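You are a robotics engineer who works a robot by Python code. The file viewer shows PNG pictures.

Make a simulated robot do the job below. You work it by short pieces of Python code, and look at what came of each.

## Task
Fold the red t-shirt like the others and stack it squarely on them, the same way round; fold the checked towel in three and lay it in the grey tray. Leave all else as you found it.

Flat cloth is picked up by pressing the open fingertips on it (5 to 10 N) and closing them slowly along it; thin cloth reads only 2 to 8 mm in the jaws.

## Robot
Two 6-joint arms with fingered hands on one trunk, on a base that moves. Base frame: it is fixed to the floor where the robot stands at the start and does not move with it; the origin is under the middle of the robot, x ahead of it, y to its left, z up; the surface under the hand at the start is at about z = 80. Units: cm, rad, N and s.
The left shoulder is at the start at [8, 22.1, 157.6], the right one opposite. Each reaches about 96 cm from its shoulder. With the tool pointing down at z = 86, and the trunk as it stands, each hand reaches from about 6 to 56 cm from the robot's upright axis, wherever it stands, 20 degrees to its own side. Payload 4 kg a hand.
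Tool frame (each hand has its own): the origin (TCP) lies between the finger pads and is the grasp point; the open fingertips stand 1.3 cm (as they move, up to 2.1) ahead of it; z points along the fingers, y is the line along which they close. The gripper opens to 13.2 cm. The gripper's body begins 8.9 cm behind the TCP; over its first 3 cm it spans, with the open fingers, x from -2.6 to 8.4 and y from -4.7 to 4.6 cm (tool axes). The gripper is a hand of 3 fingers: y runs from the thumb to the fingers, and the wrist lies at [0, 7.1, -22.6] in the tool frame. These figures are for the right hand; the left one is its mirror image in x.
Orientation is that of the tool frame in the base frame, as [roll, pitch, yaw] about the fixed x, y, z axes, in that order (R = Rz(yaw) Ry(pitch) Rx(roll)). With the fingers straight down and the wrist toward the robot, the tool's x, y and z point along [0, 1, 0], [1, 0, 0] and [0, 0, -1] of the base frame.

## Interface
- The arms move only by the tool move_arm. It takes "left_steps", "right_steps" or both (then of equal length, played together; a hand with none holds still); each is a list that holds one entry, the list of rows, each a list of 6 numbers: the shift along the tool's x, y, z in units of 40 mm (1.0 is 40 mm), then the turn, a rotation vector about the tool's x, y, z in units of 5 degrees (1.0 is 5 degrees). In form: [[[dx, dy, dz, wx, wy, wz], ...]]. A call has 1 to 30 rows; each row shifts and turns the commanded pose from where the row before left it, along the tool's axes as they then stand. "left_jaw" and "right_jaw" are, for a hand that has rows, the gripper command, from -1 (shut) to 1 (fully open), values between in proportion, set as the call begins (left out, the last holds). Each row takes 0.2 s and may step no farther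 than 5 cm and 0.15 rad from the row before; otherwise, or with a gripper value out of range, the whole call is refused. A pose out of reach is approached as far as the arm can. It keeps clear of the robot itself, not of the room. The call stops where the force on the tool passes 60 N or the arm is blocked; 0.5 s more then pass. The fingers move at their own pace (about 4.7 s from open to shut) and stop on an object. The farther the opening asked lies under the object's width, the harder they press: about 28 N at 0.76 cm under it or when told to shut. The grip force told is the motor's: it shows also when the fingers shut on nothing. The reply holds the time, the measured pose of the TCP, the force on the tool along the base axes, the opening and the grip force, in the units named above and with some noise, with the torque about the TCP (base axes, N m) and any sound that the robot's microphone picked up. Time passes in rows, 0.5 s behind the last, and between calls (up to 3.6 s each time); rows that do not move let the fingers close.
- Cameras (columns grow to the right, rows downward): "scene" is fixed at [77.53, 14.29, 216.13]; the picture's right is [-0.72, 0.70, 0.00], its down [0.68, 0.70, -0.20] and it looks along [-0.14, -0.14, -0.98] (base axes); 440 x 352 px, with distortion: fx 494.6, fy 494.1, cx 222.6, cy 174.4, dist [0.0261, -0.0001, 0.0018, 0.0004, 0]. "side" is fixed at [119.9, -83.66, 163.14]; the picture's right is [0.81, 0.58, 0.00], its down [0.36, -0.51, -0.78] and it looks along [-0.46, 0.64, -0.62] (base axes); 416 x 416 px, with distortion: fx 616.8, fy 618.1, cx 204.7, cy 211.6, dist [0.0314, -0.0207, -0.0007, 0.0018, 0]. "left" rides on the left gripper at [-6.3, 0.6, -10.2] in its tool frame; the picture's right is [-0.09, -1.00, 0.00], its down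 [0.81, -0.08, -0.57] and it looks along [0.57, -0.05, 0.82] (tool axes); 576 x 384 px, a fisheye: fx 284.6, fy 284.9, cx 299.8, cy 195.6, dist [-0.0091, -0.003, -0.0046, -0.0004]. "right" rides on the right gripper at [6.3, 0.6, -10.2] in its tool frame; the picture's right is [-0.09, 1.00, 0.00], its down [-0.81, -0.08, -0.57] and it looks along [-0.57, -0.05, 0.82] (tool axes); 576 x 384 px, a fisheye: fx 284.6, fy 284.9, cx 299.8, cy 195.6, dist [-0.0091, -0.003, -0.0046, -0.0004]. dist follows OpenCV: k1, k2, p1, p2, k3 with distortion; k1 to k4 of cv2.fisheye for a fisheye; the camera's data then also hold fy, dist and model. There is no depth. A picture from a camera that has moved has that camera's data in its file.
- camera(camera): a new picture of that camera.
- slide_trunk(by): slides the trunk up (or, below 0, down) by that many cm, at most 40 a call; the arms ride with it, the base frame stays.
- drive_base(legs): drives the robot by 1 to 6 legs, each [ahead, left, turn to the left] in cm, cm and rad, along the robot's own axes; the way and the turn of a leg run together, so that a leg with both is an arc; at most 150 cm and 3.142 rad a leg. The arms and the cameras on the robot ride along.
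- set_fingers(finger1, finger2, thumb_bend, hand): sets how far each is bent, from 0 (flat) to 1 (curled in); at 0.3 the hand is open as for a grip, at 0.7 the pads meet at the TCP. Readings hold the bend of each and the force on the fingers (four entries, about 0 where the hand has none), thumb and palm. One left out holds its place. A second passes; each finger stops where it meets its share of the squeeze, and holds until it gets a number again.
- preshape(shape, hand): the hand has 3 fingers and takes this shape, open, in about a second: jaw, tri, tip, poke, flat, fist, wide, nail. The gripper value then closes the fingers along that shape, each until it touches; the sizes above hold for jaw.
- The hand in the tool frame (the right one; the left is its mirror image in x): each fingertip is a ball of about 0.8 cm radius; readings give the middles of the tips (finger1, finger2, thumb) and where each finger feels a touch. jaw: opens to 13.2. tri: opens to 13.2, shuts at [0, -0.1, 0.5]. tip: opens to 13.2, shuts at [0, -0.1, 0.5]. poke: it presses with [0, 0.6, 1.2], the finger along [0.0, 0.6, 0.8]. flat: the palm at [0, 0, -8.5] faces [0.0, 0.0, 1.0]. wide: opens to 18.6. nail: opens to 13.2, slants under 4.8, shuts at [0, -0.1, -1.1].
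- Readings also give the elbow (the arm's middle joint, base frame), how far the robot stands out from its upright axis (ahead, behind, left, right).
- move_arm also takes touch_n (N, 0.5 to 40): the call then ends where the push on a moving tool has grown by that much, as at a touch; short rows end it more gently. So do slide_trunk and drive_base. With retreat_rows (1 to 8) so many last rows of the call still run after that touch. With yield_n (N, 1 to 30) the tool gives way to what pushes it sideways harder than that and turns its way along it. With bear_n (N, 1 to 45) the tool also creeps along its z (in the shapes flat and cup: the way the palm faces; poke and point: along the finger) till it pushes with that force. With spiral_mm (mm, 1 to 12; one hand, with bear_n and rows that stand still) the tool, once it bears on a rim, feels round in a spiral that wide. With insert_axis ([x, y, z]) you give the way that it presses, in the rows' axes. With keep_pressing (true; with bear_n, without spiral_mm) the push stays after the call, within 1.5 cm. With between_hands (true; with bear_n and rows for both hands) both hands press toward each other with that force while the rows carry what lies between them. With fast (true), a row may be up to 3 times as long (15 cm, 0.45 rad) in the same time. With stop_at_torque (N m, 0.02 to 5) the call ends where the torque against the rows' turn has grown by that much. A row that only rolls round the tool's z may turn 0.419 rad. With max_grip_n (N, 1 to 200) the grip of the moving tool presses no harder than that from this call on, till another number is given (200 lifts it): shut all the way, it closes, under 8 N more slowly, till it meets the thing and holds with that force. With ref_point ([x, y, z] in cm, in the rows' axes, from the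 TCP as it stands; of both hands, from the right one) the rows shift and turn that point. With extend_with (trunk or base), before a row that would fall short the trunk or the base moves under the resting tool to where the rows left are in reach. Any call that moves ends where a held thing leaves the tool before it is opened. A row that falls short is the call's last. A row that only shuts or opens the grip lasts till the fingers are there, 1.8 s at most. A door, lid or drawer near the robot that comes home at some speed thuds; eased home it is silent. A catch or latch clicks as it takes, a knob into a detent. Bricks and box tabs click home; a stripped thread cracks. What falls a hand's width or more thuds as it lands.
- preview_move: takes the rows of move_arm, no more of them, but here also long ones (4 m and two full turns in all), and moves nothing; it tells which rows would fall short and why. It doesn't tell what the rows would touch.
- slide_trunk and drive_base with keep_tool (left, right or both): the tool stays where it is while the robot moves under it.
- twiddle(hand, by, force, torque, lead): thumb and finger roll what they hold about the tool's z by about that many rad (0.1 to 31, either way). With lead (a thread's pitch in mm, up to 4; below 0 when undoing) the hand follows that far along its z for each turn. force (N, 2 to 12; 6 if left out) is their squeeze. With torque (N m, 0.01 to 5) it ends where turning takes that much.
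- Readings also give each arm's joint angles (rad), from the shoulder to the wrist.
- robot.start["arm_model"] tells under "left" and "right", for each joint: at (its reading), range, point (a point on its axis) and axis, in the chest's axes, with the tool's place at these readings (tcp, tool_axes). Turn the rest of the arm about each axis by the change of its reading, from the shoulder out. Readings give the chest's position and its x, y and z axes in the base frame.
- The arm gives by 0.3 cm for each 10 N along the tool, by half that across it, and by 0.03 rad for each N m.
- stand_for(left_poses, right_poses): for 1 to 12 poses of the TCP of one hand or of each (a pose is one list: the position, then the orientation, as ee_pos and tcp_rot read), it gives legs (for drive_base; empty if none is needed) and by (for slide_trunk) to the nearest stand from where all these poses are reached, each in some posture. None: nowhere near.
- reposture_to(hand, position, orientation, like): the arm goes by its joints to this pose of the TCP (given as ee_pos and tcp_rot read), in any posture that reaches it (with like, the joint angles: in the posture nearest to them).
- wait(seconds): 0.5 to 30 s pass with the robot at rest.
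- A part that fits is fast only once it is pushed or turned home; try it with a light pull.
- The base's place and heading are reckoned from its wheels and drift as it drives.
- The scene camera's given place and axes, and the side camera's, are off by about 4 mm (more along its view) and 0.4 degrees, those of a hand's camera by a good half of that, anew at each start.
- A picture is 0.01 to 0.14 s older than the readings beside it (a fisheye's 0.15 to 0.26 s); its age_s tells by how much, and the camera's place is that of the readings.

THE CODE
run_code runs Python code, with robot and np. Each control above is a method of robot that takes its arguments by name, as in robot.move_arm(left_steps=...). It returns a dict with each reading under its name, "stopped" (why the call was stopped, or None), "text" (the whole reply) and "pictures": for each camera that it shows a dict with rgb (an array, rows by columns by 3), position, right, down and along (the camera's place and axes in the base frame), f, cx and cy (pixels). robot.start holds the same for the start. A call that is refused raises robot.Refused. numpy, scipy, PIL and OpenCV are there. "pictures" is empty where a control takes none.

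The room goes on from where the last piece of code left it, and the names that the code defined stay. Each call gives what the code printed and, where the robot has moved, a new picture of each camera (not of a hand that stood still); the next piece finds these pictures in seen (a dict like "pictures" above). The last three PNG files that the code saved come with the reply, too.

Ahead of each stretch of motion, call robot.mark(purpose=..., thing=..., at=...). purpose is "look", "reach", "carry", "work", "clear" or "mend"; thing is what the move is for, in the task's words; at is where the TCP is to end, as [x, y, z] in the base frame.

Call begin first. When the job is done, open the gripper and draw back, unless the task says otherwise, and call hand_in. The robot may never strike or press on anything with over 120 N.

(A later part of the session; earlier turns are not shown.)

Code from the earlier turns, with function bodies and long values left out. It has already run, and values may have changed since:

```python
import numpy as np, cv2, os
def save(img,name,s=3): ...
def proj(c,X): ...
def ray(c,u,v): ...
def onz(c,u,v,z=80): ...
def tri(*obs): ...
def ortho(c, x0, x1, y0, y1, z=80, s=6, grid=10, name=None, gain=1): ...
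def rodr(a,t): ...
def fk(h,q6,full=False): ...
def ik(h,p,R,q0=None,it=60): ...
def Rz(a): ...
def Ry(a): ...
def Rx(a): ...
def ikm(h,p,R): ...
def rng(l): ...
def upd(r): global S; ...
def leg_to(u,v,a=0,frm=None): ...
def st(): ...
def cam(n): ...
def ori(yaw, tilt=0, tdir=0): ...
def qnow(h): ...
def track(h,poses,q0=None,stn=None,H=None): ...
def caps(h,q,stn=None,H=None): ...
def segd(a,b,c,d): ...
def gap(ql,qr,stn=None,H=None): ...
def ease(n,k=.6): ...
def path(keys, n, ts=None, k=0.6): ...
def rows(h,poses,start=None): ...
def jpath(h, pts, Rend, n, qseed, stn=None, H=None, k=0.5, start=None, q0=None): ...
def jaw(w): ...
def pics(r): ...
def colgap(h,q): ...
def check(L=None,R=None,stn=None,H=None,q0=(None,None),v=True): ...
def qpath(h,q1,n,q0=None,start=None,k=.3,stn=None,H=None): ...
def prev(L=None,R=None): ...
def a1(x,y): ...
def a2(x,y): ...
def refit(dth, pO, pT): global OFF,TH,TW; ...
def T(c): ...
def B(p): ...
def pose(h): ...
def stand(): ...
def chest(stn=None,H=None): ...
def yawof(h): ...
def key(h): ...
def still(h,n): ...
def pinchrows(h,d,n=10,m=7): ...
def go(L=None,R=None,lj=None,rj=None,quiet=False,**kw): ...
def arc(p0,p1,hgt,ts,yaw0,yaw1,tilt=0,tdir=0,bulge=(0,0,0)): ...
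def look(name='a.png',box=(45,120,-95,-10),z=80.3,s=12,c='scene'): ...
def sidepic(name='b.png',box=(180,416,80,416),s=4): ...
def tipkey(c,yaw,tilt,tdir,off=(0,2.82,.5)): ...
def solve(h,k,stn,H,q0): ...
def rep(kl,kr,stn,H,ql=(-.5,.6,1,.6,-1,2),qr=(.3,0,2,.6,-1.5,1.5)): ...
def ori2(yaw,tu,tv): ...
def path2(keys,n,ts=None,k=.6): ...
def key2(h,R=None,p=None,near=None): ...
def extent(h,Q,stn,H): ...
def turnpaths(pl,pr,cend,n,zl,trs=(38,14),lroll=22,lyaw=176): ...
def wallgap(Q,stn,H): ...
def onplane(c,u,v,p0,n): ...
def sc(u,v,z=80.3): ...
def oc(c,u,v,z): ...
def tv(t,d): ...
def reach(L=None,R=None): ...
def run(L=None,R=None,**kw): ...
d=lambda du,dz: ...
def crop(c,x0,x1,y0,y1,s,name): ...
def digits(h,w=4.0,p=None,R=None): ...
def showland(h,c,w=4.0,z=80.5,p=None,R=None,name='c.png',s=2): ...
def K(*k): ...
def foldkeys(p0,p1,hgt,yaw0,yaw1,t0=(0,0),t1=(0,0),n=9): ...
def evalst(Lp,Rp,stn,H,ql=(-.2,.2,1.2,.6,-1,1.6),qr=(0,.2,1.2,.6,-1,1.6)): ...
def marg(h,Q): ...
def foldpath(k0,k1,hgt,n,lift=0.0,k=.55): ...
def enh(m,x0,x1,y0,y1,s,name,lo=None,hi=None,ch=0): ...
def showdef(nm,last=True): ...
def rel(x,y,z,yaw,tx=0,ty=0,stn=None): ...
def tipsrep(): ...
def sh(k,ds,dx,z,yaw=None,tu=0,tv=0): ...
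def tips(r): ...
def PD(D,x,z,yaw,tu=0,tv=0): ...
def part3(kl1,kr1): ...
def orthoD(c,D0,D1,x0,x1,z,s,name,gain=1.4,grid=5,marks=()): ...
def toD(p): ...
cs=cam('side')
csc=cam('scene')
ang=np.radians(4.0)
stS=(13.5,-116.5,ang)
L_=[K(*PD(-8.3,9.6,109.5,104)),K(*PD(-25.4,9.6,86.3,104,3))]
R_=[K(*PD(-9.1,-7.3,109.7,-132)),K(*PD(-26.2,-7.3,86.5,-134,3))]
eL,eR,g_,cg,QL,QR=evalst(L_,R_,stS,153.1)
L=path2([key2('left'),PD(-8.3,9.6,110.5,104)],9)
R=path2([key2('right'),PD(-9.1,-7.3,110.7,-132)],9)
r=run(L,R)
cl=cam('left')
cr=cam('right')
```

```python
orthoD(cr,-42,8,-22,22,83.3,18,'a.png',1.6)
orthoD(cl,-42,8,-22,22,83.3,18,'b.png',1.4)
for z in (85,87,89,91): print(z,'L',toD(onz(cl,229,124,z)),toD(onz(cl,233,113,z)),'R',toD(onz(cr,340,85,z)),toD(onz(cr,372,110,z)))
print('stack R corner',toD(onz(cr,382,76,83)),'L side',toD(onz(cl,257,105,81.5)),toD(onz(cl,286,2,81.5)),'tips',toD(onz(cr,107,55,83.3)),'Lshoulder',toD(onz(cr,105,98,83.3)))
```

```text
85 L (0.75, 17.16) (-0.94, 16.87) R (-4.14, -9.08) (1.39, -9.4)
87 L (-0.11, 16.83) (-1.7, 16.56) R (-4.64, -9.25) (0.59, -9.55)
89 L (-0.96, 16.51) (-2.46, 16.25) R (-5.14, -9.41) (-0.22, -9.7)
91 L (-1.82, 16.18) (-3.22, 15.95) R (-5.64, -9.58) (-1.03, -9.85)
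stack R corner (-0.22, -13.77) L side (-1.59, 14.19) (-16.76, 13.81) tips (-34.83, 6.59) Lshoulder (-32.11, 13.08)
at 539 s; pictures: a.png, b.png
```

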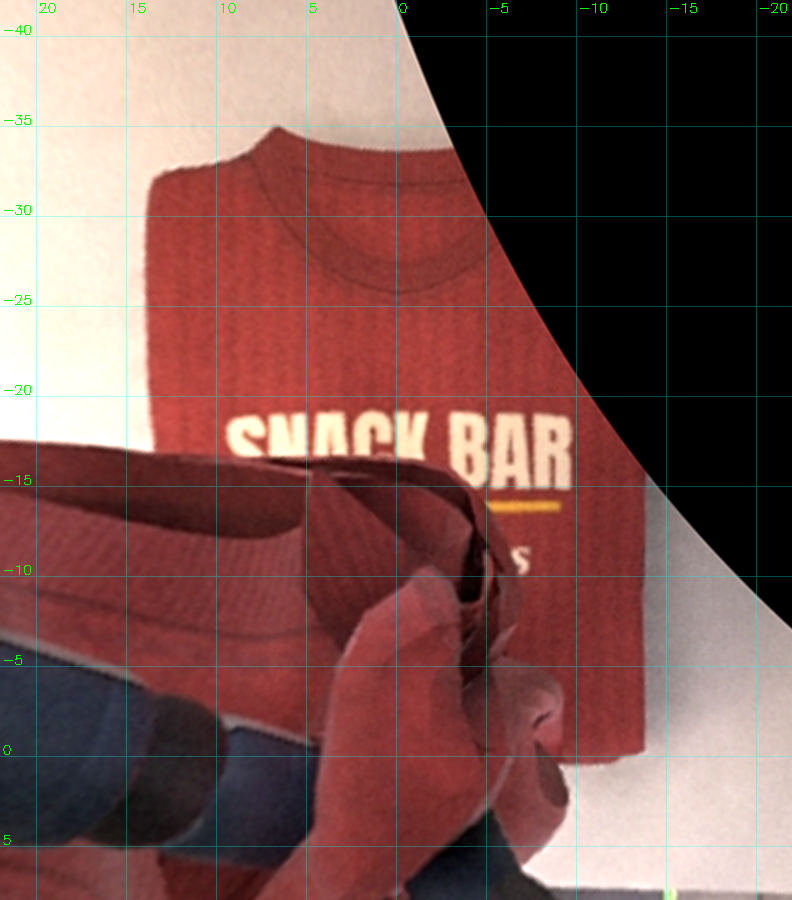

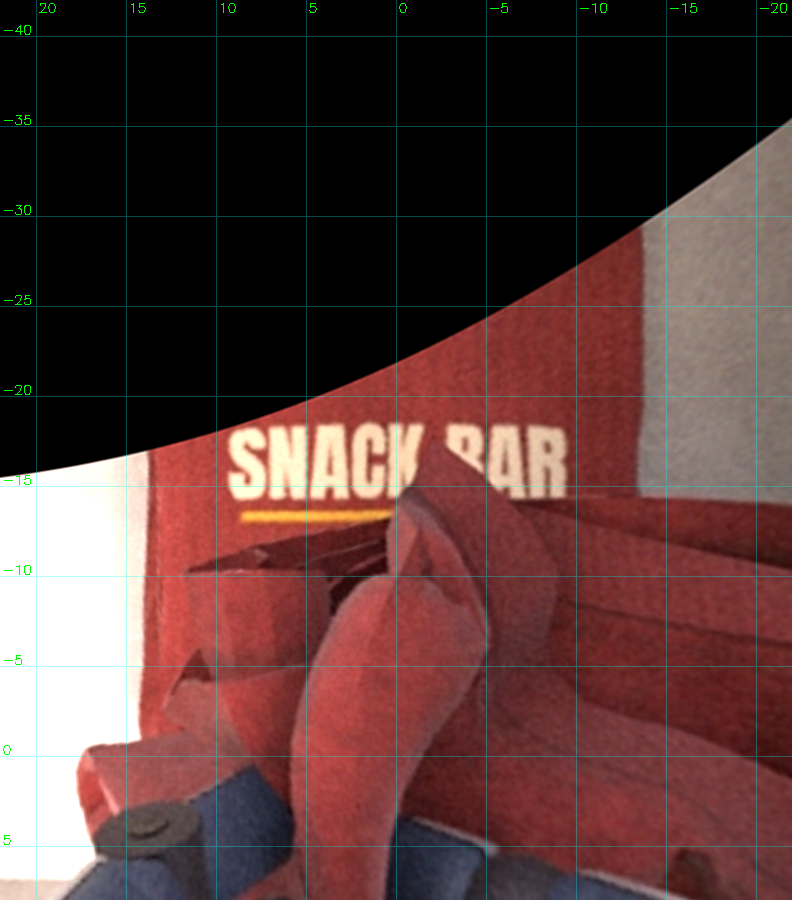

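```python
L=path2([key2('left'),PD(-8.0,8.4,107.6,104)],6); R=path2([key2('right'),PD(-8.0,-8.4,109.9,-132)],6)
r=run(L,R); tips(r)
cl=cam('left'); cr=cam('right')
orthoD(cr,-25,10,-22,22,85,20,'a.png',1.6)
orthoD(cl,-25,10,-22,22,85,20,'b.png',1.4)
```

```text
left err 0.01 margin [1.59 1.22 0.49 2.21 0.21 0.74] maxdq 0.02 elbow z 116 qend [-0.28  0.07  2.03  0.63 -1.72  2.24] step 0.7 0.0
right err 0.0 margin [1.69 1.12 0.34 2.49 0.41 0.32] maxdq 0.01 elbow z 116 qend [-0.15 -0.03  2.22  0.37 -1.59  2.66] step 0.4 0.002
gap 7.7
column [np.float64(13.2), np.float64(12.4)]
t 541.0 stopped None stand [  13.478 -116.054    0.082] H 153.14
left [  58.15 -108.23  107.59] y [-0.24  0.97  0.  ] z [-0.  0. -1.] F [-0.5 -0.9  0.1] w 0.92 g 27.9 q [-0.28  0.06  2.05  0.63 -1.73  2.24]
right [  59.28 -125.06  109.86] y [-0.67 -0.74  0.  ] z [ 0. -0. -1.] F [ 0.2  0.  -0.6] w 1.33 g 27.8 q [-0.16 -0.04  2.24  0.37 -1.59  2.67]
{'left': ([[-1.15, 0.33, 0.54], [1.2, 0.32, 0.52], [-0.02, -1.81, 0.14]], 27.9), 'right': ([[1.2, 2.14, 0.42], [-1.17, 2.44, 0.42], [-0.03, 0.3, 0.01]], 27.8)}
at 541 s; pictures: scene, right, left, side, a.png, b.png
```

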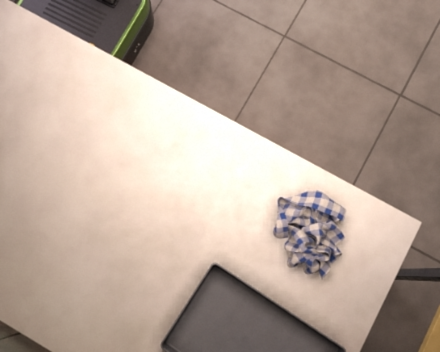

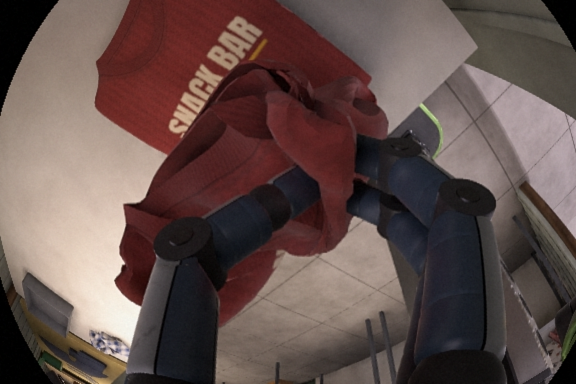

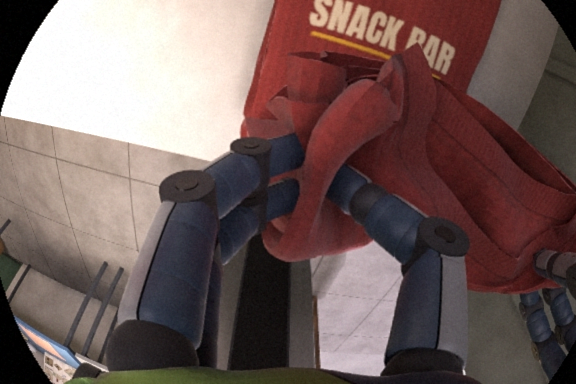

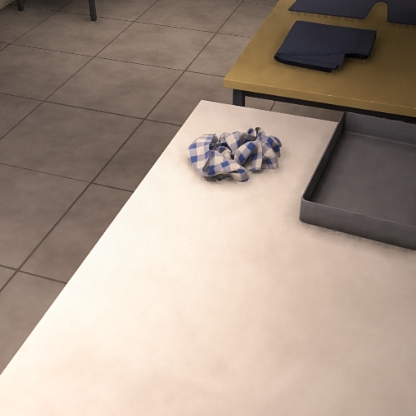

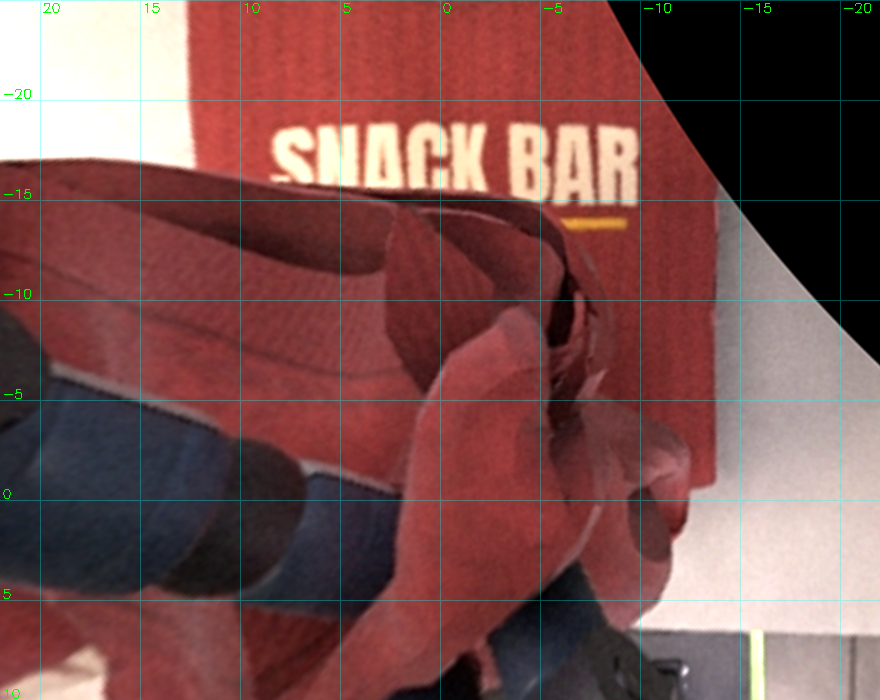

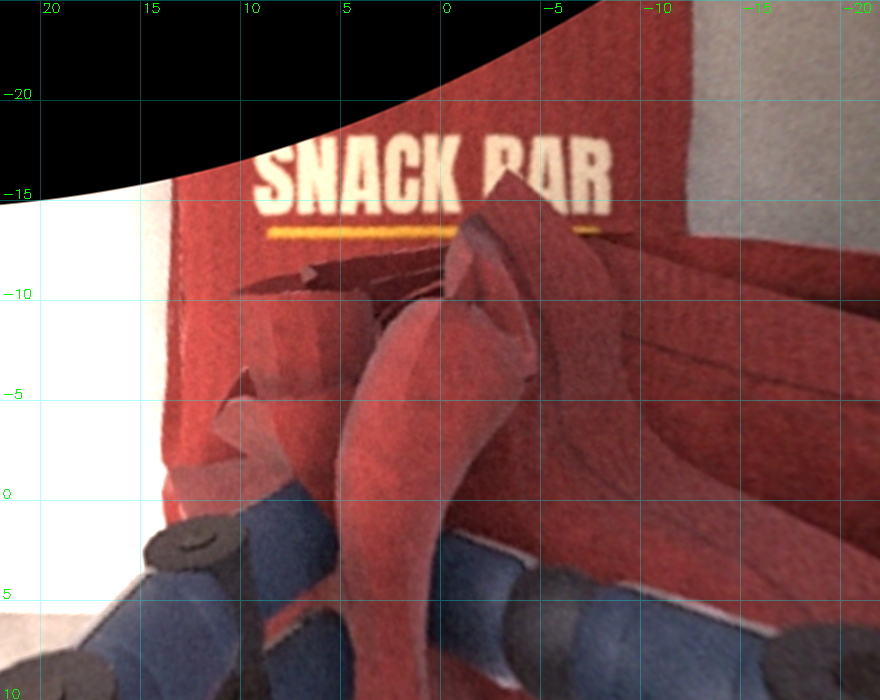

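```python
L=path2([key2('left'),PD(-9.3,8.0,105.2,104,4),PD(-15,8.4,99.8,102,12),PD(-21.3,9.0,92.8,98,16),PD(-24.6,9.4,88.6,96,14)],22,ts=[0,.14,.45,.78,1],k=.4)
R=path2([key2('right'),PD(-9.4,-8.8,107.2,-132,4),PD(-15.4,-8.4,100.8,-132,12),PD(-22,-7.8,93.2,-133,16),PD(-25.5,-7.4,88.8,-134,14)],22,ts=[0,.14,.45,.78,1],k=.4)
r=run(L,R); tips(r)
cl=cam('left'); cr=cam('right')
orthoD(cr,-38,8,-22,22,84.5,18,'a.png',1.6)
orthoD(cl,-38,8,-22,22,84.5,18,'b.png',1.4)
```

```text
left err 0.02 margin [1.57 1.19 0.54 2.15 0.31 0.78] maxdq 0.06 elbow z 116 qend [-0.19  0.34  1.08  0.72 -1.13  1.48] step 1.6 0.026
right err 0.02 margin [1.71 1.06 0.35 2.32 0.45 0.35] maxdq 0.06 elbow z 115 qend [-0.14  0.2   1.25  0.55 -0.69  2.21] step 1.7 0.025
gap 7.6
column [np.float64(12.8), np.float64(11.8)]
t 546.0 stopped None stand [  13.478 -116.054    0.082] H 153.14
left [  74.62 -106.07   88.51] y [-0.11  0.99 -0.01] z [ 0.24  0.02 -0.97] F [-0.4 -0.4  0.8] w 0.92 g 28.4 q [-0.2   0.32  1.11  0.71 -1.14  1.5 ]
right [  76.58 -122.82   88.77] y [-0.68 -0.72 -0.18] z [ 0.24  0.02 -0.97] F [-0.8 -0.6  0.9] w 1.31 g 28.2 q [-0.13  0.18  1.29  0.54 -0.7   2.22]
{'left': ([[-1.15, 0.33, 0.54], [1.2, 0.32, 0.52], [-0.02, -1.81, 0.14]], 28.4), 'right': ([[1.2, 2.14, 0.42], [-1.17, 2.44, 0.42], [-0.03, 0.3, 0.01]], 28.2)}
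at 546 s; pictures: scene, right, left, side, a.png, b.png
```

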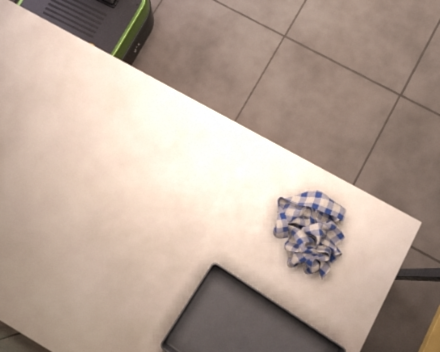

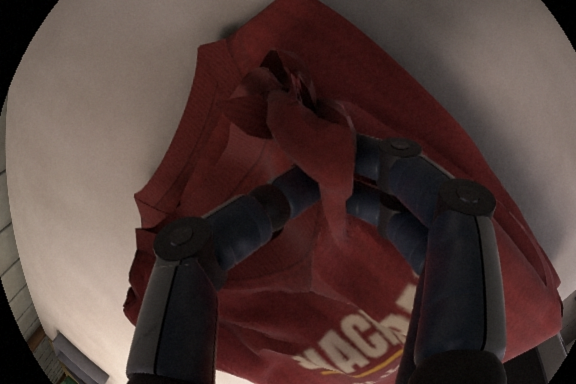

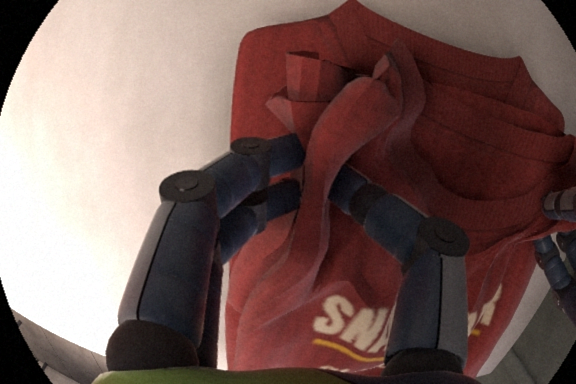

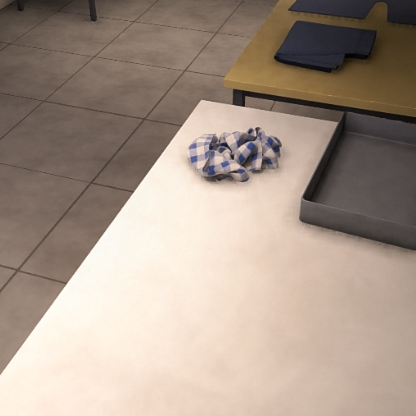

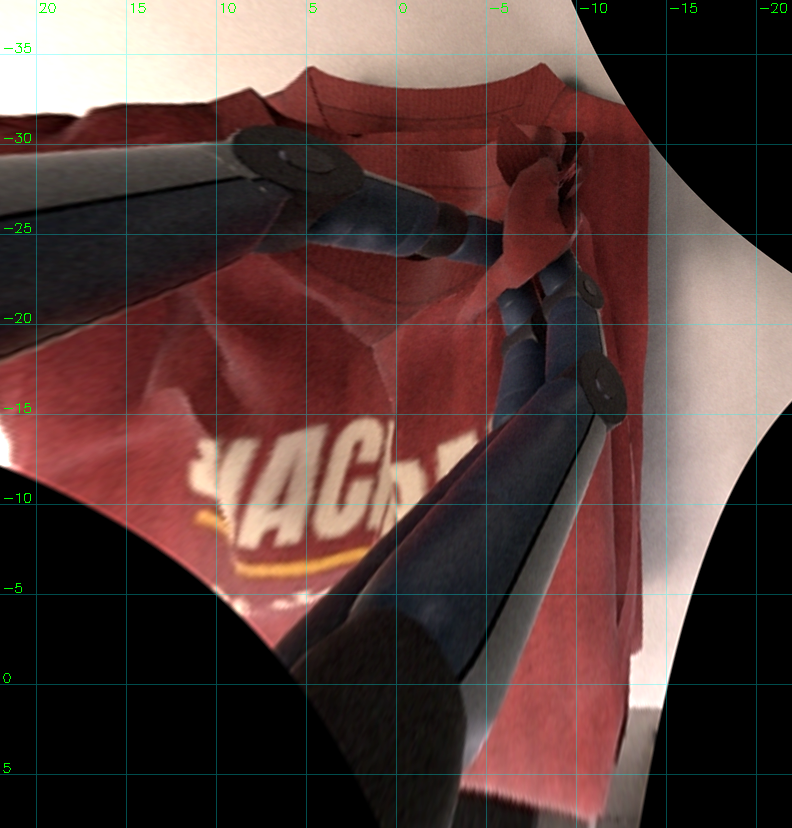

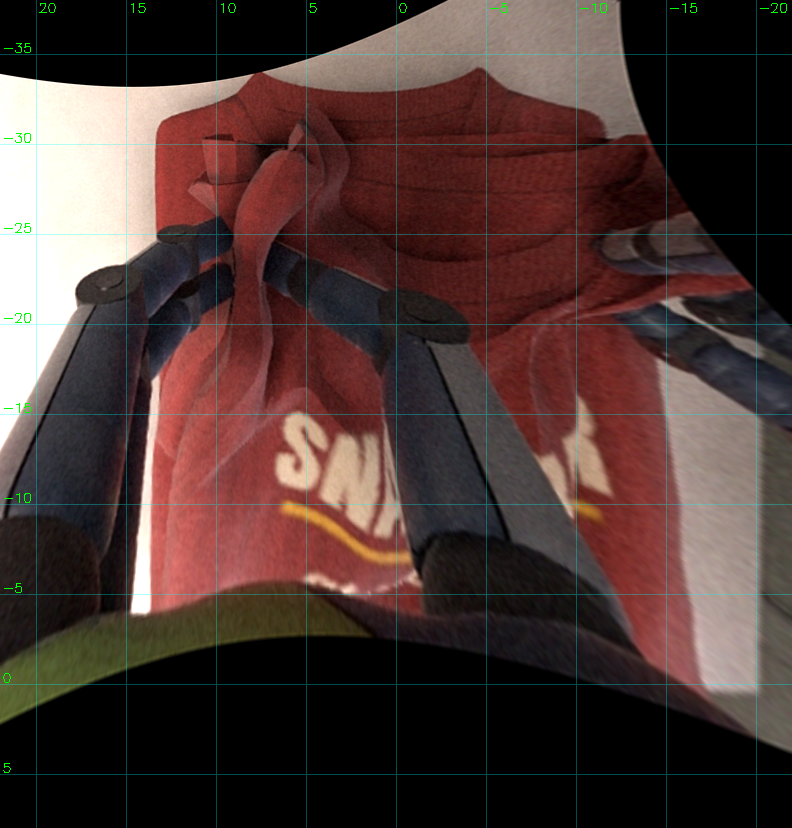

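```python
L=path2([key2('left'),PD(-25.9,9.6,88.0,96,12),PD(-26.2,9.7,86.3,95,4)],7); R=path2([key2('right'),PD(-27.0,-7.5,88.2,-134,12),PD(-27.4,-7.6,86.5,-134,4)],7)
r=run(L,R)
robot.mark(purpose='clear',thing='folded red t-shirt on the stack',at=B(PD(-30,14,100,0)[:3]))
L=path2([key2('left'),PD(-26.3,12.0,86.3,95,2),PD(-26.4,12.8,87.5,95,0),PD(-28,13.5,97,95,4)],20,ts=[0,.55,.68,1],k=.25)
R=path2([key2('right'),PD(-27.2,-9.3,86.5,-130,2),PD(-27.2,-10,87.7,-128,0),PD(-28,-12,97,-110,4)],20,ts=[0,.55,.68,1],k=.25)
check(L,R); print(wallgap(track('right',R)[0],stand(),153.1))
r=run(L,R,lj=jaw(7.5),rj=jaw(7.5))
cl=cam('left'); cr=cam('right')
orthoD(cr,-38,8,-22,22,85.5,18,'a.png',1.6)
orthoD(cl,-38,8,-22,22,85.5,18,'b.png',1.4)
```

```text
left err 0.0 margin [1.68 1.52 0.59 2.1  0.86 1.53] maxdq 0.08 elbow z 120 qend [-0.17  0.59  0.63  0.76 -1.14  1.42] step 0.8 0.034
right err 0.02 margin [1.74 1.37 0.93 2.31 1.25 0.77] maxdq 0.05 elbow z 117 qend [-0.12  0.38  0.97  0.55 -0.76  2.23] step 0.9 0.036
gap 7.8
column [np.float64(16.3), np.float64(15.0)]
t 548.0 stopped None stand [  13.478 -116.054    0.082] H 153.15
left [  76.22 -105.67   86.42] y [-0.09  1.   -0.01] z [ 0.07  0.   -1.  ] F [0.5 0.5 3.2] w 0.94 g 27.9 q [-0.17  0.56  0.7   0.75 -1.16  1.44]
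right [  78.63 -122.82   86.59] y [-0.7  -0.72 -0.05] z [ 0.07  0.   -1.  ] F [ 0.8 -0.   4.1] w 1.3 g 28.0 q [-0.12  0.36  1.    0.53 -0.77  2.25]
left err 0.02 margin [1.7  1.52 0.52 2.1  0.54 1.38] maxdq 0.08 elbow z 123 qend [-0.1   0.52  1.07  0.69 -1.47  1.62] step 1.7 0.02
right err 0.02 margin [1.75 1.53 0.9  2.21 0.69 0.76] maxdq 0.06 elbow z 120 qend [ 0.01  0.41  1.25  0.65 -1.32  1.91] step 1.7 0.059
gap 8.3
column [np.float64(18.1), np.float64(16.7)]
11.7
left err 0.02 margin [1.7  1.52 0.52 2.1  0.54 1.38] maxdq 0.08 elbow z 123 qend [-0.1   0.52  1.07  0.69 -1.47  1.62] step 1.7 0.02
right err 0.02 margin [1.75 1.53 0.9  2.21 0.69 0.76] maxdq 0.06 elbow z 120 qend [ 0.01  0.41  1.25  0.65 -1.32  1.91] step 1.7 0.059
gap 8.3
column [np.float64(18.1), np.float64(16.7)]
t 552.9 stopped None stand [  13.478 -116.054    0.082] H 153.14
left [  77.77 -101.85   96.9 ] y [-0.09  1.    0.  ] z [ 0.07  0.01 -1.  ] F [-0.4 -0.6  0.3] w 7.47 g 0.1 q [-0.1   0.51  1.1   0.69 -1.48  1.63]
right [  79.51 -127.26   96.92] y [-0.33 -0.94 -0.03] z [ 0.07  0.01 -1.  ] F [ 0.4 -0.2 -0.5] w 7.5 g 0.0 q [ 0.01  0.39  1.27  0.65 -1.33  1.91]
at 553 s; pictures: scene, right, left, side, a.png, b.png
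```

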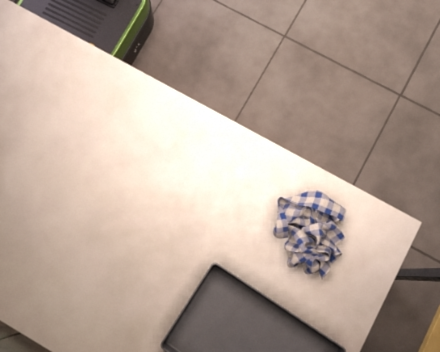

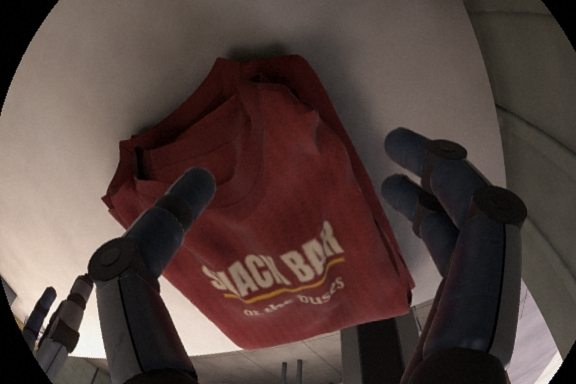

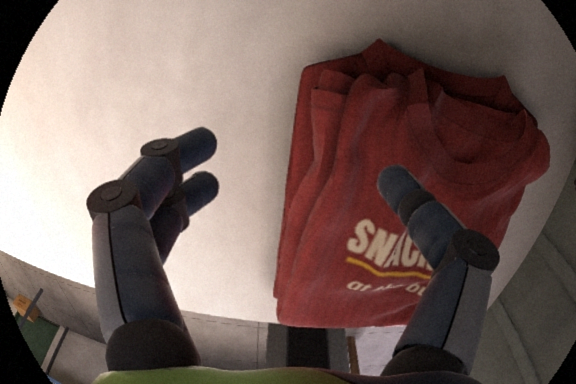

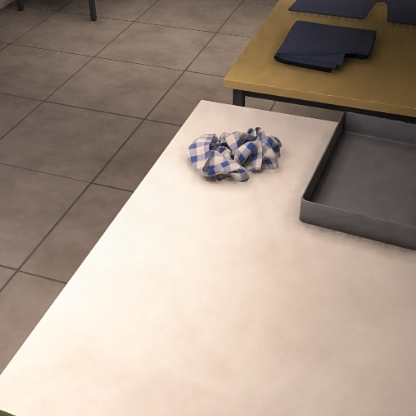

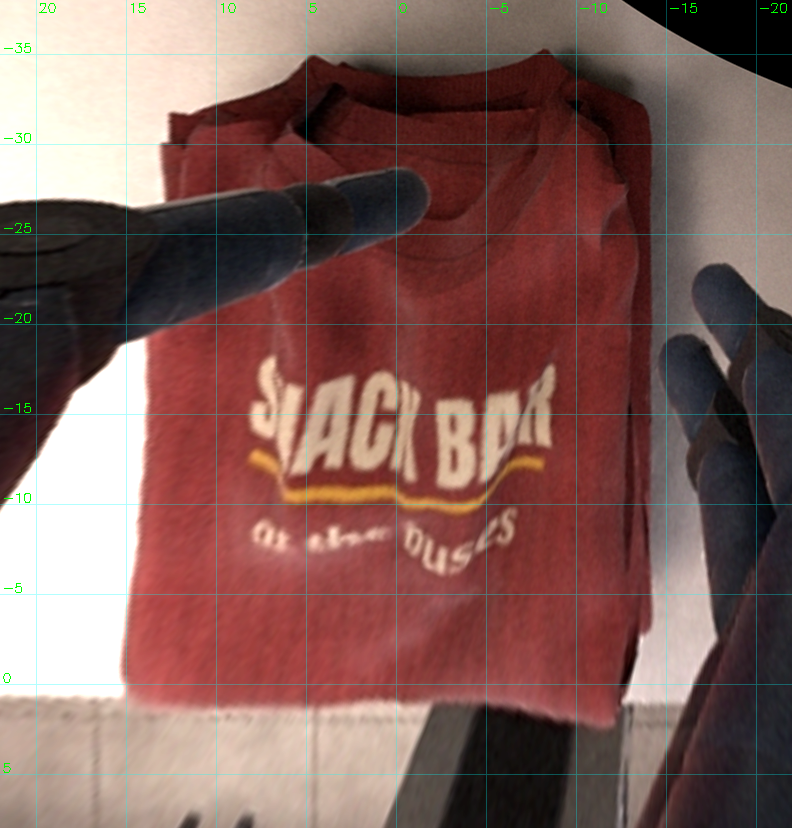

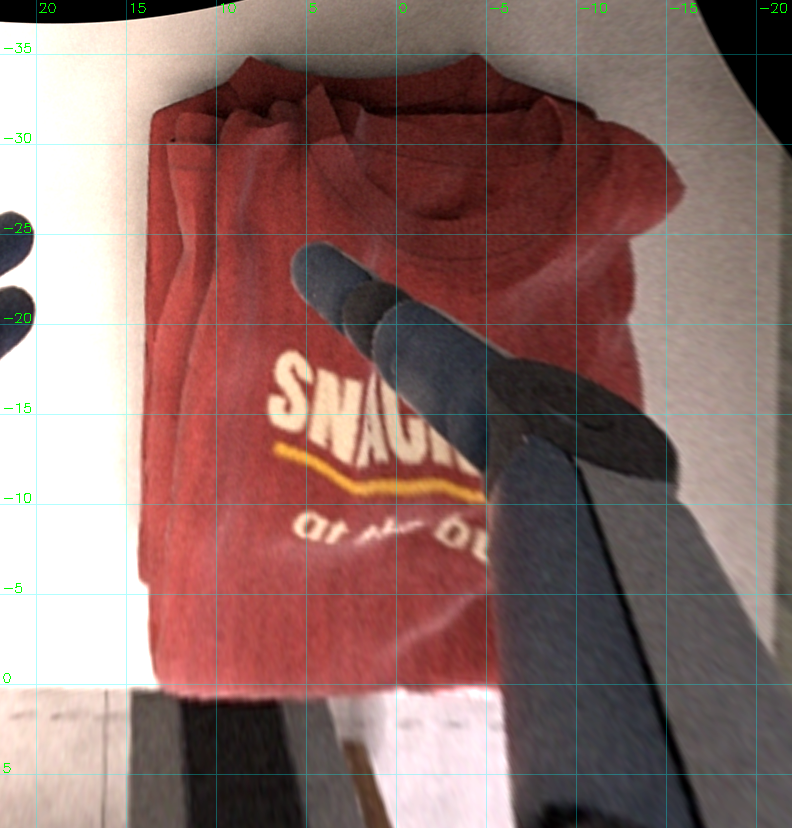

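```python
def avg(name,n=5):
    c=cam(name); c=dict(c); c['rgb']=np.mean([c['rgb'].astype(float)]+[cam(name)['rgb'].astype(float) for i in range(n-1)],0); c['rgb']=np.clip(c['rgb'],0,255).astype(np.uint8); return c
cl=avg('left'); cr=avg('right')
def bright(c,g): c=dict(c); c['rgb']=np.clip(c['rgb'].astype(float)*g,0,255).astype(np.uint8); return c
crop(bright(cl,1.7),265,560,30,335,3,'a.png'); crop(bright(cr,1.9),95,425,45,355,3,'b.png')
```

```text
at 553 s; pictures: a.png, b.png
```

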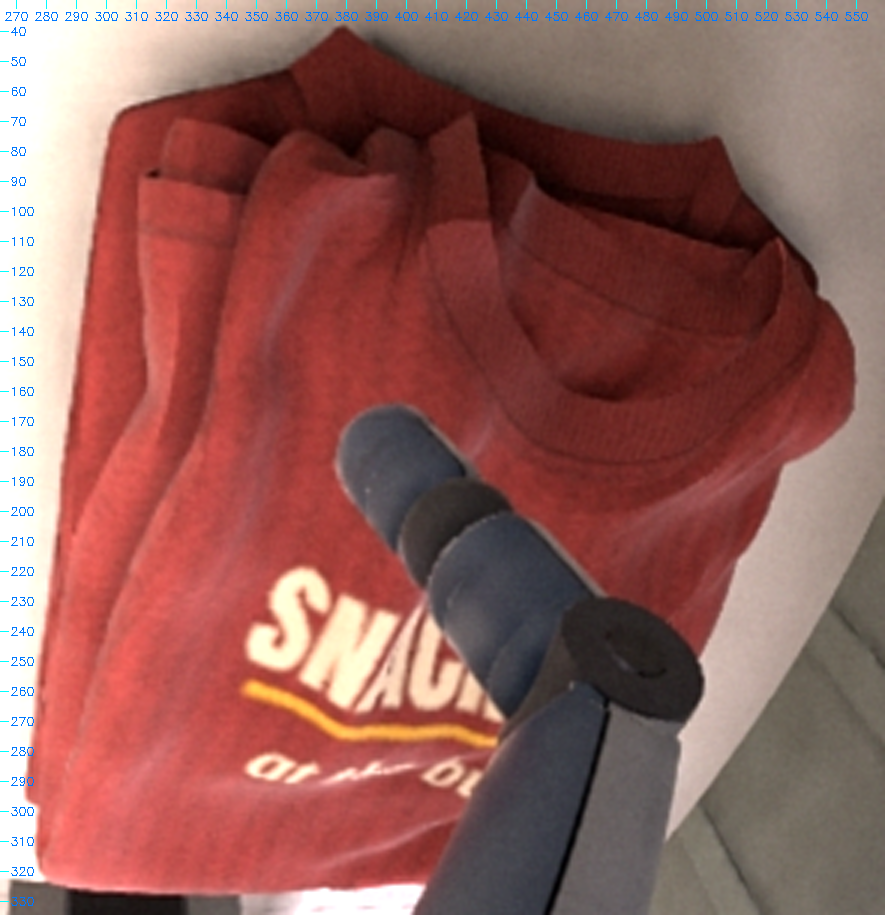

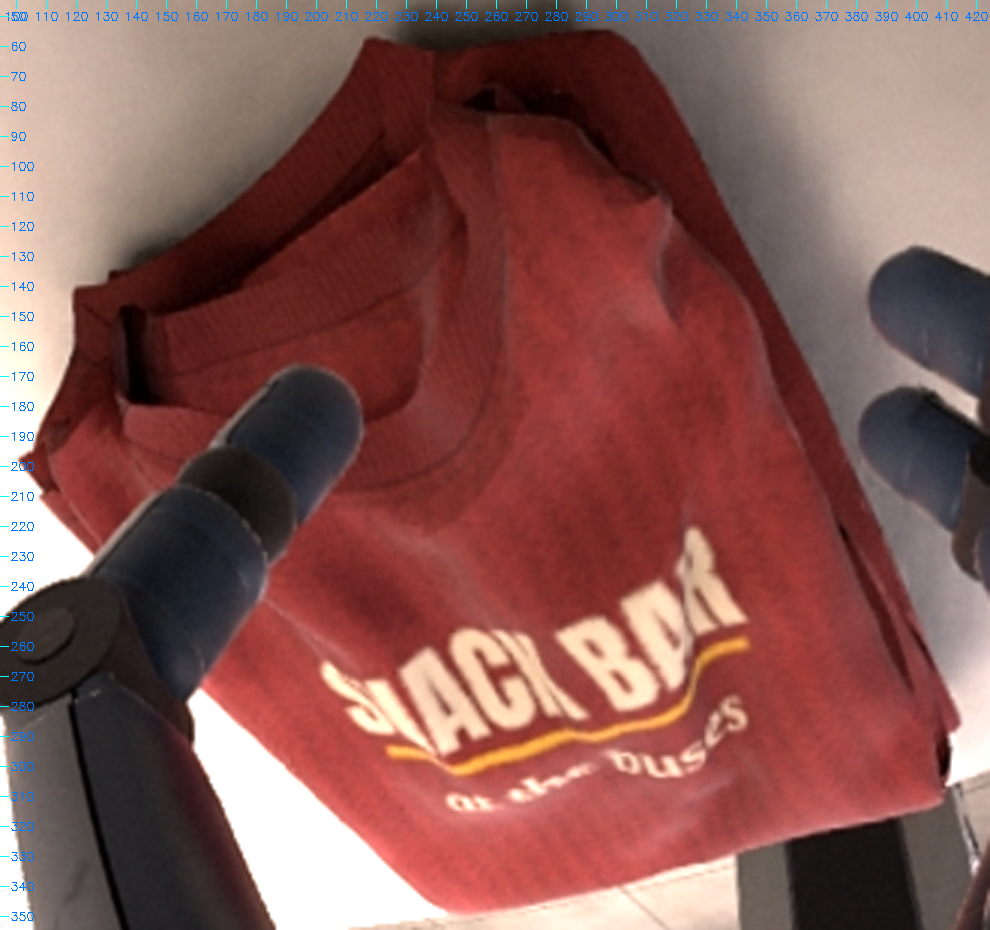

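```python
for nm,a in [('stack Ltip',((cl,379,38),(cr,120,141))),('stack Rtip',((cl,504,76),(cr,217,58))),('Ltip',((cl,421,67),(cr,136,147))),('Rtip',((cl,524,109),(cr,240,80))),('yL',((cl,346,258),(cr,224,294))),('yKink',((cl,379,273),(cr,246,301))),('a',((cl,353,285),(cr,248,311))),('b',((cl,410,287),(cr,303,298))),('foldL',((cl,281,324),(cr,240,347))),('hem',((cl,325,70),(cr,101,198))),('flap',((cl,311,88),(cr,108,210))),('Rsh',((cl,549,155),(cr,316,113))),('neck',((cl,470,184),(cr,222,208))),('Stop',((cl,365,220),(cr,205,266)))]:
    p,er=tri(*a); print(nm,toD(p),round(p[2],1),er.round(2))
```

```text
stack Ltip (-35.1, 7.29) 82.5 [0.06 0.06]
stack Rtip (-35.38, -7.24) 82.2 [0.21 0.21]
Ltip (-33.35, 3.92) 84.8 [0.01 0.01]
Rtip (-32.68, -8.74) 85.1 [0.03 0.03]
yL (-13.74, 7.01) 86.3 [0.11 0.11]
yKink (-13.28, 3.56) 87.9 [0.17 0.17]
a (-10.39, 5.56) 87.0 [0.08 0.08]
b (-9.7, -1.87) 86.7 [0.13 0.13]
foldL (-2.43, 13.01) 87.2 [0.13 0.13]
hem (-31.71, 11.91) 86.0 [0.01 0.01]
flap (-30.09, 12.75) 85.6 [0.05 0.05]
Rsh (-28.58, -12.92) 87.4 [0.67 0.67]
neck (-24.74, -2.23) 88.1 [0.05 0.05]
Stop (-18.53, 6.1) 86.0 [0.14 0.14]
at 553 s; pictures: none, as the robot has not moved
```

```python
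kl1=key2('left'); kr1=key2('right')
for yl,yr,tv in ((160,-152,0),(165,-157,6),(170,-162,6),(160,-152,8)):
    L=path2([kl1,PD(-20.5,6.3,91,yl,0,-tv),PD(-20.3,6.3,86.3,yl,0,-tv)],14,ts=[0,.7,1]); R=path2([kr1,PD(-20.5,-7.8,91,yr,0,tv),PD(-20.3,-7.8,86.3,yr,0,tv)],14,ts=[0,.7,1])
    check(L,R)
    print([toD(d)+(round(float(d[2]),2),) for d in digits('left',11,*L[-1])+digits('right',11,*R[-1])])
```

```text
left err 0.66 margin [1.51 1.39 1.09 2.18 0.59 0.  ] maxdq 0.22 elbow z 118 qend [-0.36  0.26  1.16  0.1  -0.72  3.  ] step 1.7 0.175
right err 0.02 margin [1.69 1.31 1.09 2.23 0.72 0.16] maxdq 0.15 elbow z 117 qend [-0.17  0.17  1.27  0.21 -0.77  2.81] step 1.5 0.115
gap 5.2
column [np.float64(14.5), np.float64(14.3)]
[(-14.01, 7.79, 85.8), (-14.99, 9.98, 85.8), (-26.1, 3.72, 85.9), (-14.99, -11.48, 85.8), (-14.01, -9.29, 85.8), (-26.1, -5.22, 85.9)]
left err 1.35 margin [1.55 1.36 1.09 2.17 0.6  0.  ] maxdq 0.23 elbow z 117 qend [-0.31  0.24  1.17  0.22 -0.68  3.  ] step 1.7 0.19
right err 0.02 margin [1.73 1.29 1.09 2.22 0.72 0.1 ] maxdq 0.16 elbow z 117 qend [-0.13  0.16  1.28  0.29 -0.75  2.85] step 1.5 0.129
gap 8.2
column [np.float64(14.4), np.float64(14.2)]
[(-13.91, 7.18, 85.71), (-14.69, 9.43, 85.47), (-26.3, 4.2, 86.12), (-14.69, -10.93, 85.47), (-13.91, -8.68, 85.71), (-26.3, -5.7, 86.12)]
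left err 2.83 margin [1.57 1.36 1.09 2.18 0.6  0.  ] maxdq 0.26 elbow z 117 qend [-0.29  0.24  1.16  0.25 -0.67  3.  ] step 1.7 0.203
right err 0.33 margin [1.72 1.29 1.08 2.22 0.73 0.  ] maxdq 0.18 elbow z 117 qend [-0.15  0.16  1.28  0.2  -0.73  3.  ] step 1.5 0.143
gap 8.8
column [np.float64(14.5), np.float64(14.2)]
[(-13.85, 6.62, 85.76), (-14.43, 8.93, 85.52), (-26.46, 4.73, 86.06), (-14.43, -10.43, 85.52), (-13.85, -8.12, 85.76), (-26.46, -6.23, 86.06)]
left err 0.01 margin [1.56 1.36 1.09 2.17 0.59 0.04] maxdq 0.21 elbow z 117 qend [-0.31  0.23  1.18  0.29 -0.68  2.91] step 1.7 0.177
right err 0.02 margin [1.77 1.3  1.1  2.22 0.72 0.25] maxdq 0.13 elbow z 117 qend [-0.1   0.16  1.27  0.44 -0.77  2.67] step 1.5 0.117
gap 8.5
column [np.float64(14.4), np.float64(14.3)]
[(-14.01, 7.7, 85.6), (-14.99, 9.87, 85.29), (-26.1, 3.69, 86.26), (-14.99, -11.37, 85.29), (-14.01, -9.2, 85.6), (-26.1, -5.19, 86.26)]
at 553 s; pictures: none, as the robot has not moved
```

```python
yl,yr=153,-148
robot.mark(purpose='work',thing='red t-shirt, smooth it flat on the stack',at=B(PD(-20.3,11.5,86.2,0)[:3]))
L=path2([kl1,PD(-20.5,6.0,91,yl,-2,-4),PD(-20.3,6.0,86.2,yl,-2,-4)],18,ts=[0,.7,1]); R=path2([kr1,PD(-20.5,-7.6,91,yr,-2,4),PD(-20.3,-7.6,86.3,yr,-2,4)],18,ts=[0,.7,1])
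print([toD(d)+(round(float(d[2]),2),) for d in digits('left',11,*L[-1])+digits('right',11,*R[-1])])
r=run(L,R,lj=jaw(11),rj=jaw(11))
cl=avg('left',3); cr=avg('right',3)
save(bright(cl,1.6)['rgb'],'a.png',2); save(bright(cr,1.7)['rgb'],'b.png',2)
```

```text
[(-14.22, 8.21, 85.76), (-15.46, 10.26, 85.57), (-25.73, 2.7, 85.84), (-15.24, -11.6, 85.7), (-14.11, -9.49, 85.88), (-25.89, -4.59, 85.91)]
left err 0.02 margin [1.55 1.4  1.07 2.17 0.57 0.17] maxdq 0.15 elbow z 118 qend [-0.32  0.27  1.13  0.31 -0.75  2.78] step 1.4 0.123
right err 0.02 margin [1.74 1.33 1.12 2.22 0.71 0.29] maxdq 0.1 elbow z 117 qend [-0.13  0.19  1.24  0.39 -0.82  2.65] step 1.1 0.083
gap 6.2
column [np.float64(14.7), np.float64(14.5)]
t 557.0 stopped None stand [  13.478 -116.054    0.082] H 153.15
left [  70.62 -109.81   86.31] y [-0.89  0.45 -0.01] z [-0.03 -0.08 -1.  ] F [-0.4 -0.8  3.4] w 11.09 g 0.0 q [-0.32  0.26  1.15  0.31 -0.75  2.79]
right [  71.52 -123.35   86.4 ] y [-0.85 -0.52  0.  ] z [-0.04  0.07 -1.  ] F [-0.3  0.1  2.9] w 11.15 g 0.1 q [-0.13  0.18  1.26  0.38 -0.83  2.66]
at 557 s; pictures: scene, right, left, side, a.png, b.png
```

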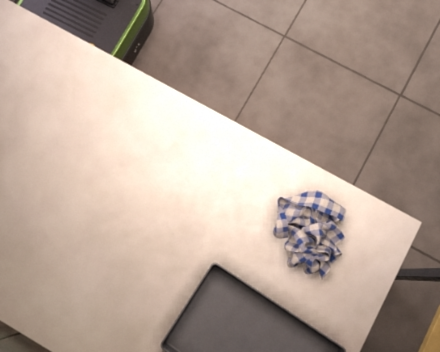

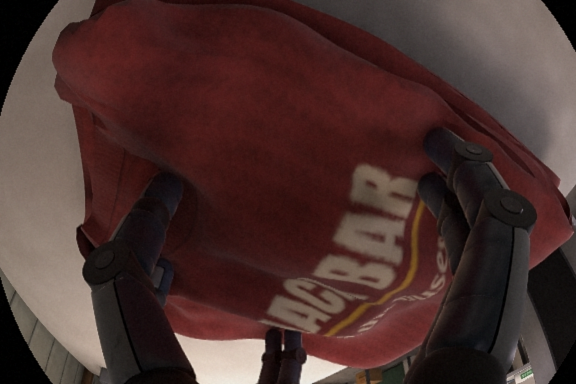

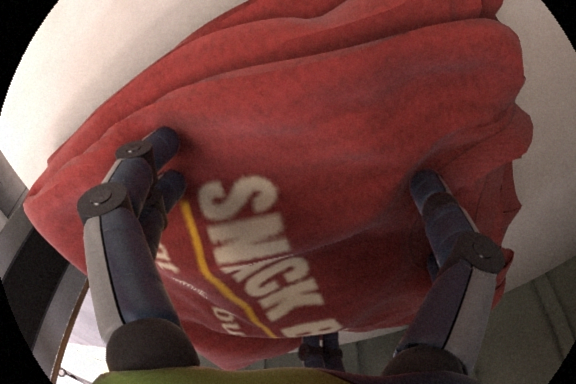

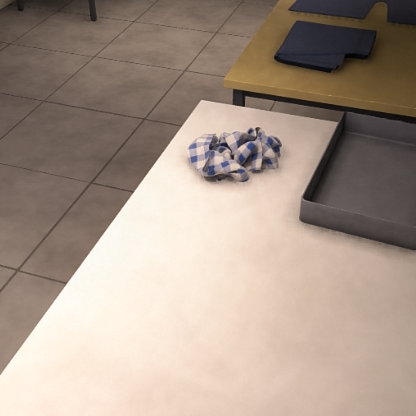

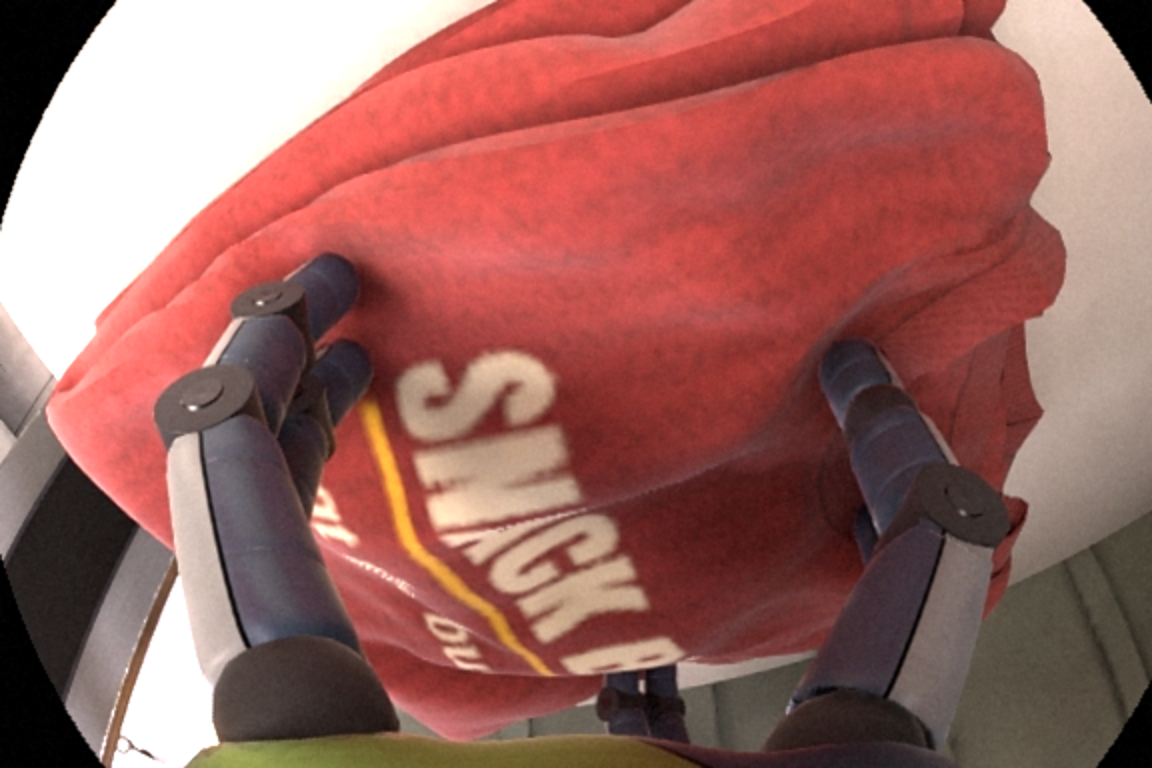

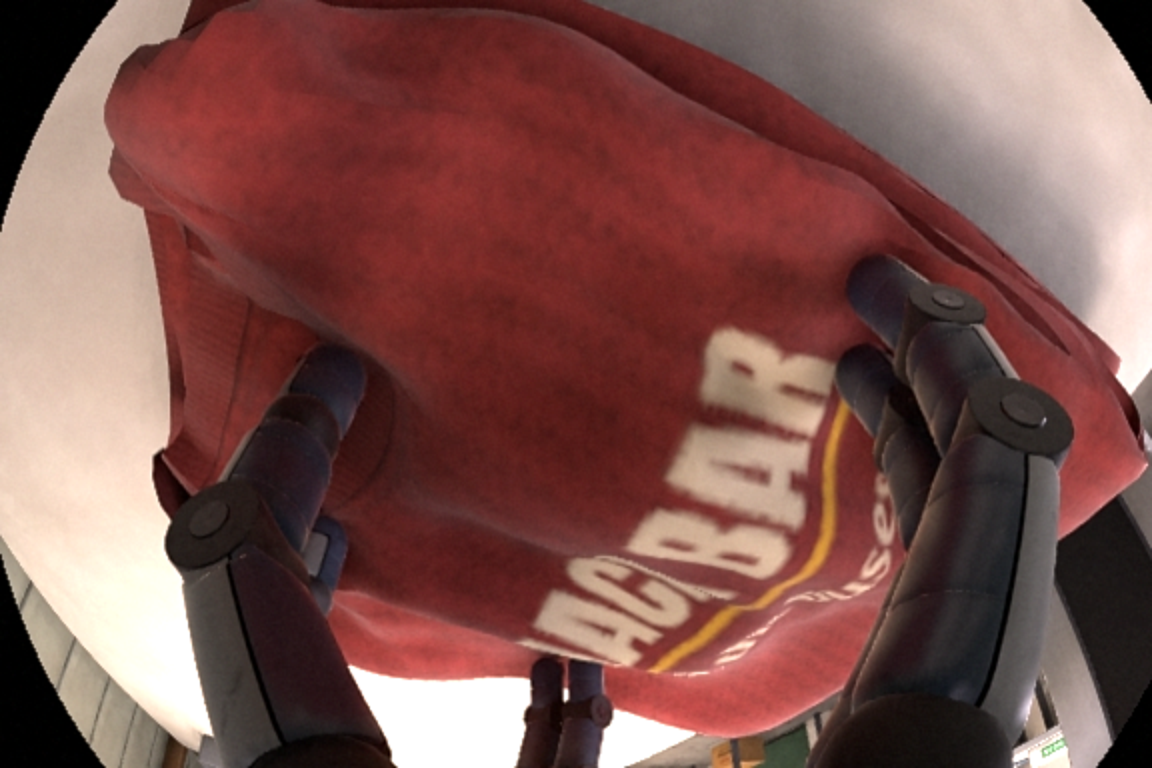

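```python
L=path2([key2('left'),PD(-20.5,9.5,86.4,yl,-2,-4),PD(-20.7,11.5,87.6,yl,-2,-3),PD(-25,13.5,99,125,3,0)],22,ts=[0,.42,.6,1],k=.3)
R=path2([key2('right'),PD(-20.5,-9.3,86.5,yr,-2,4),PD(-20.7,-10.6,87.8,yr,-2,3),PD(-25,-13,99,-118,3,0)],22,ts=[0,.42,.6,1],k=.3)
print(wallgap(track('right',R)[0],stand(),153.1))
r=run(L,R)
cl=avg('left',4); cr=avg('right',4)
orthoD(cr,-38,8,-22,22,85.5,18,'a.png',1.7)
orthoD(cl,-38,8,-22,22,85.5,18,'b.png',1.5)
```

```text
11.7
left err 0.01 margin [1.55 1.39 1.1  2.31 0.74 0.23] maxdq 0.07 elbow z 118 qend [-0.13  0.34  1.41  0.56 -1.27  2.18] step 1.6 0.072
right err 0.01 margin [1.74 1.34 1.11 2.27 0.67 0.35] maxdq 0.07 elbow z 117 qend [ 0.02  0.31  1.45  0.6  -1.34  2.09] step 1.6 0.077
gap 6.5
column [np.float64(14.9), np.float64(14.8)]
t 562.3 stopped None stand [  13.478 -116.054    0.082] H 153.14
left [  74.77 -102.03   98.9 ] y [-0.57  0.82 -0.03] z [ 0.05  0.   -1.  ] F [ 0.1 -0.6  0.3] w 11.02 g 0.2 q [-0.13  0.32  1.44  0.55 -1.28  2.18]
right [  76.58 -128.42   98.96] y [-0.47 -0.88 -0.03] z [ 0.05  0.   -1.  ] F [ 0.1  0.2 -0.2] w 11.02 g 0.0 q [ 0.02  0.29  1.48  0.6  -1.35  2.1 ]
at 562 s; pictures: scene, right, left, side, a.png, b.png
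```

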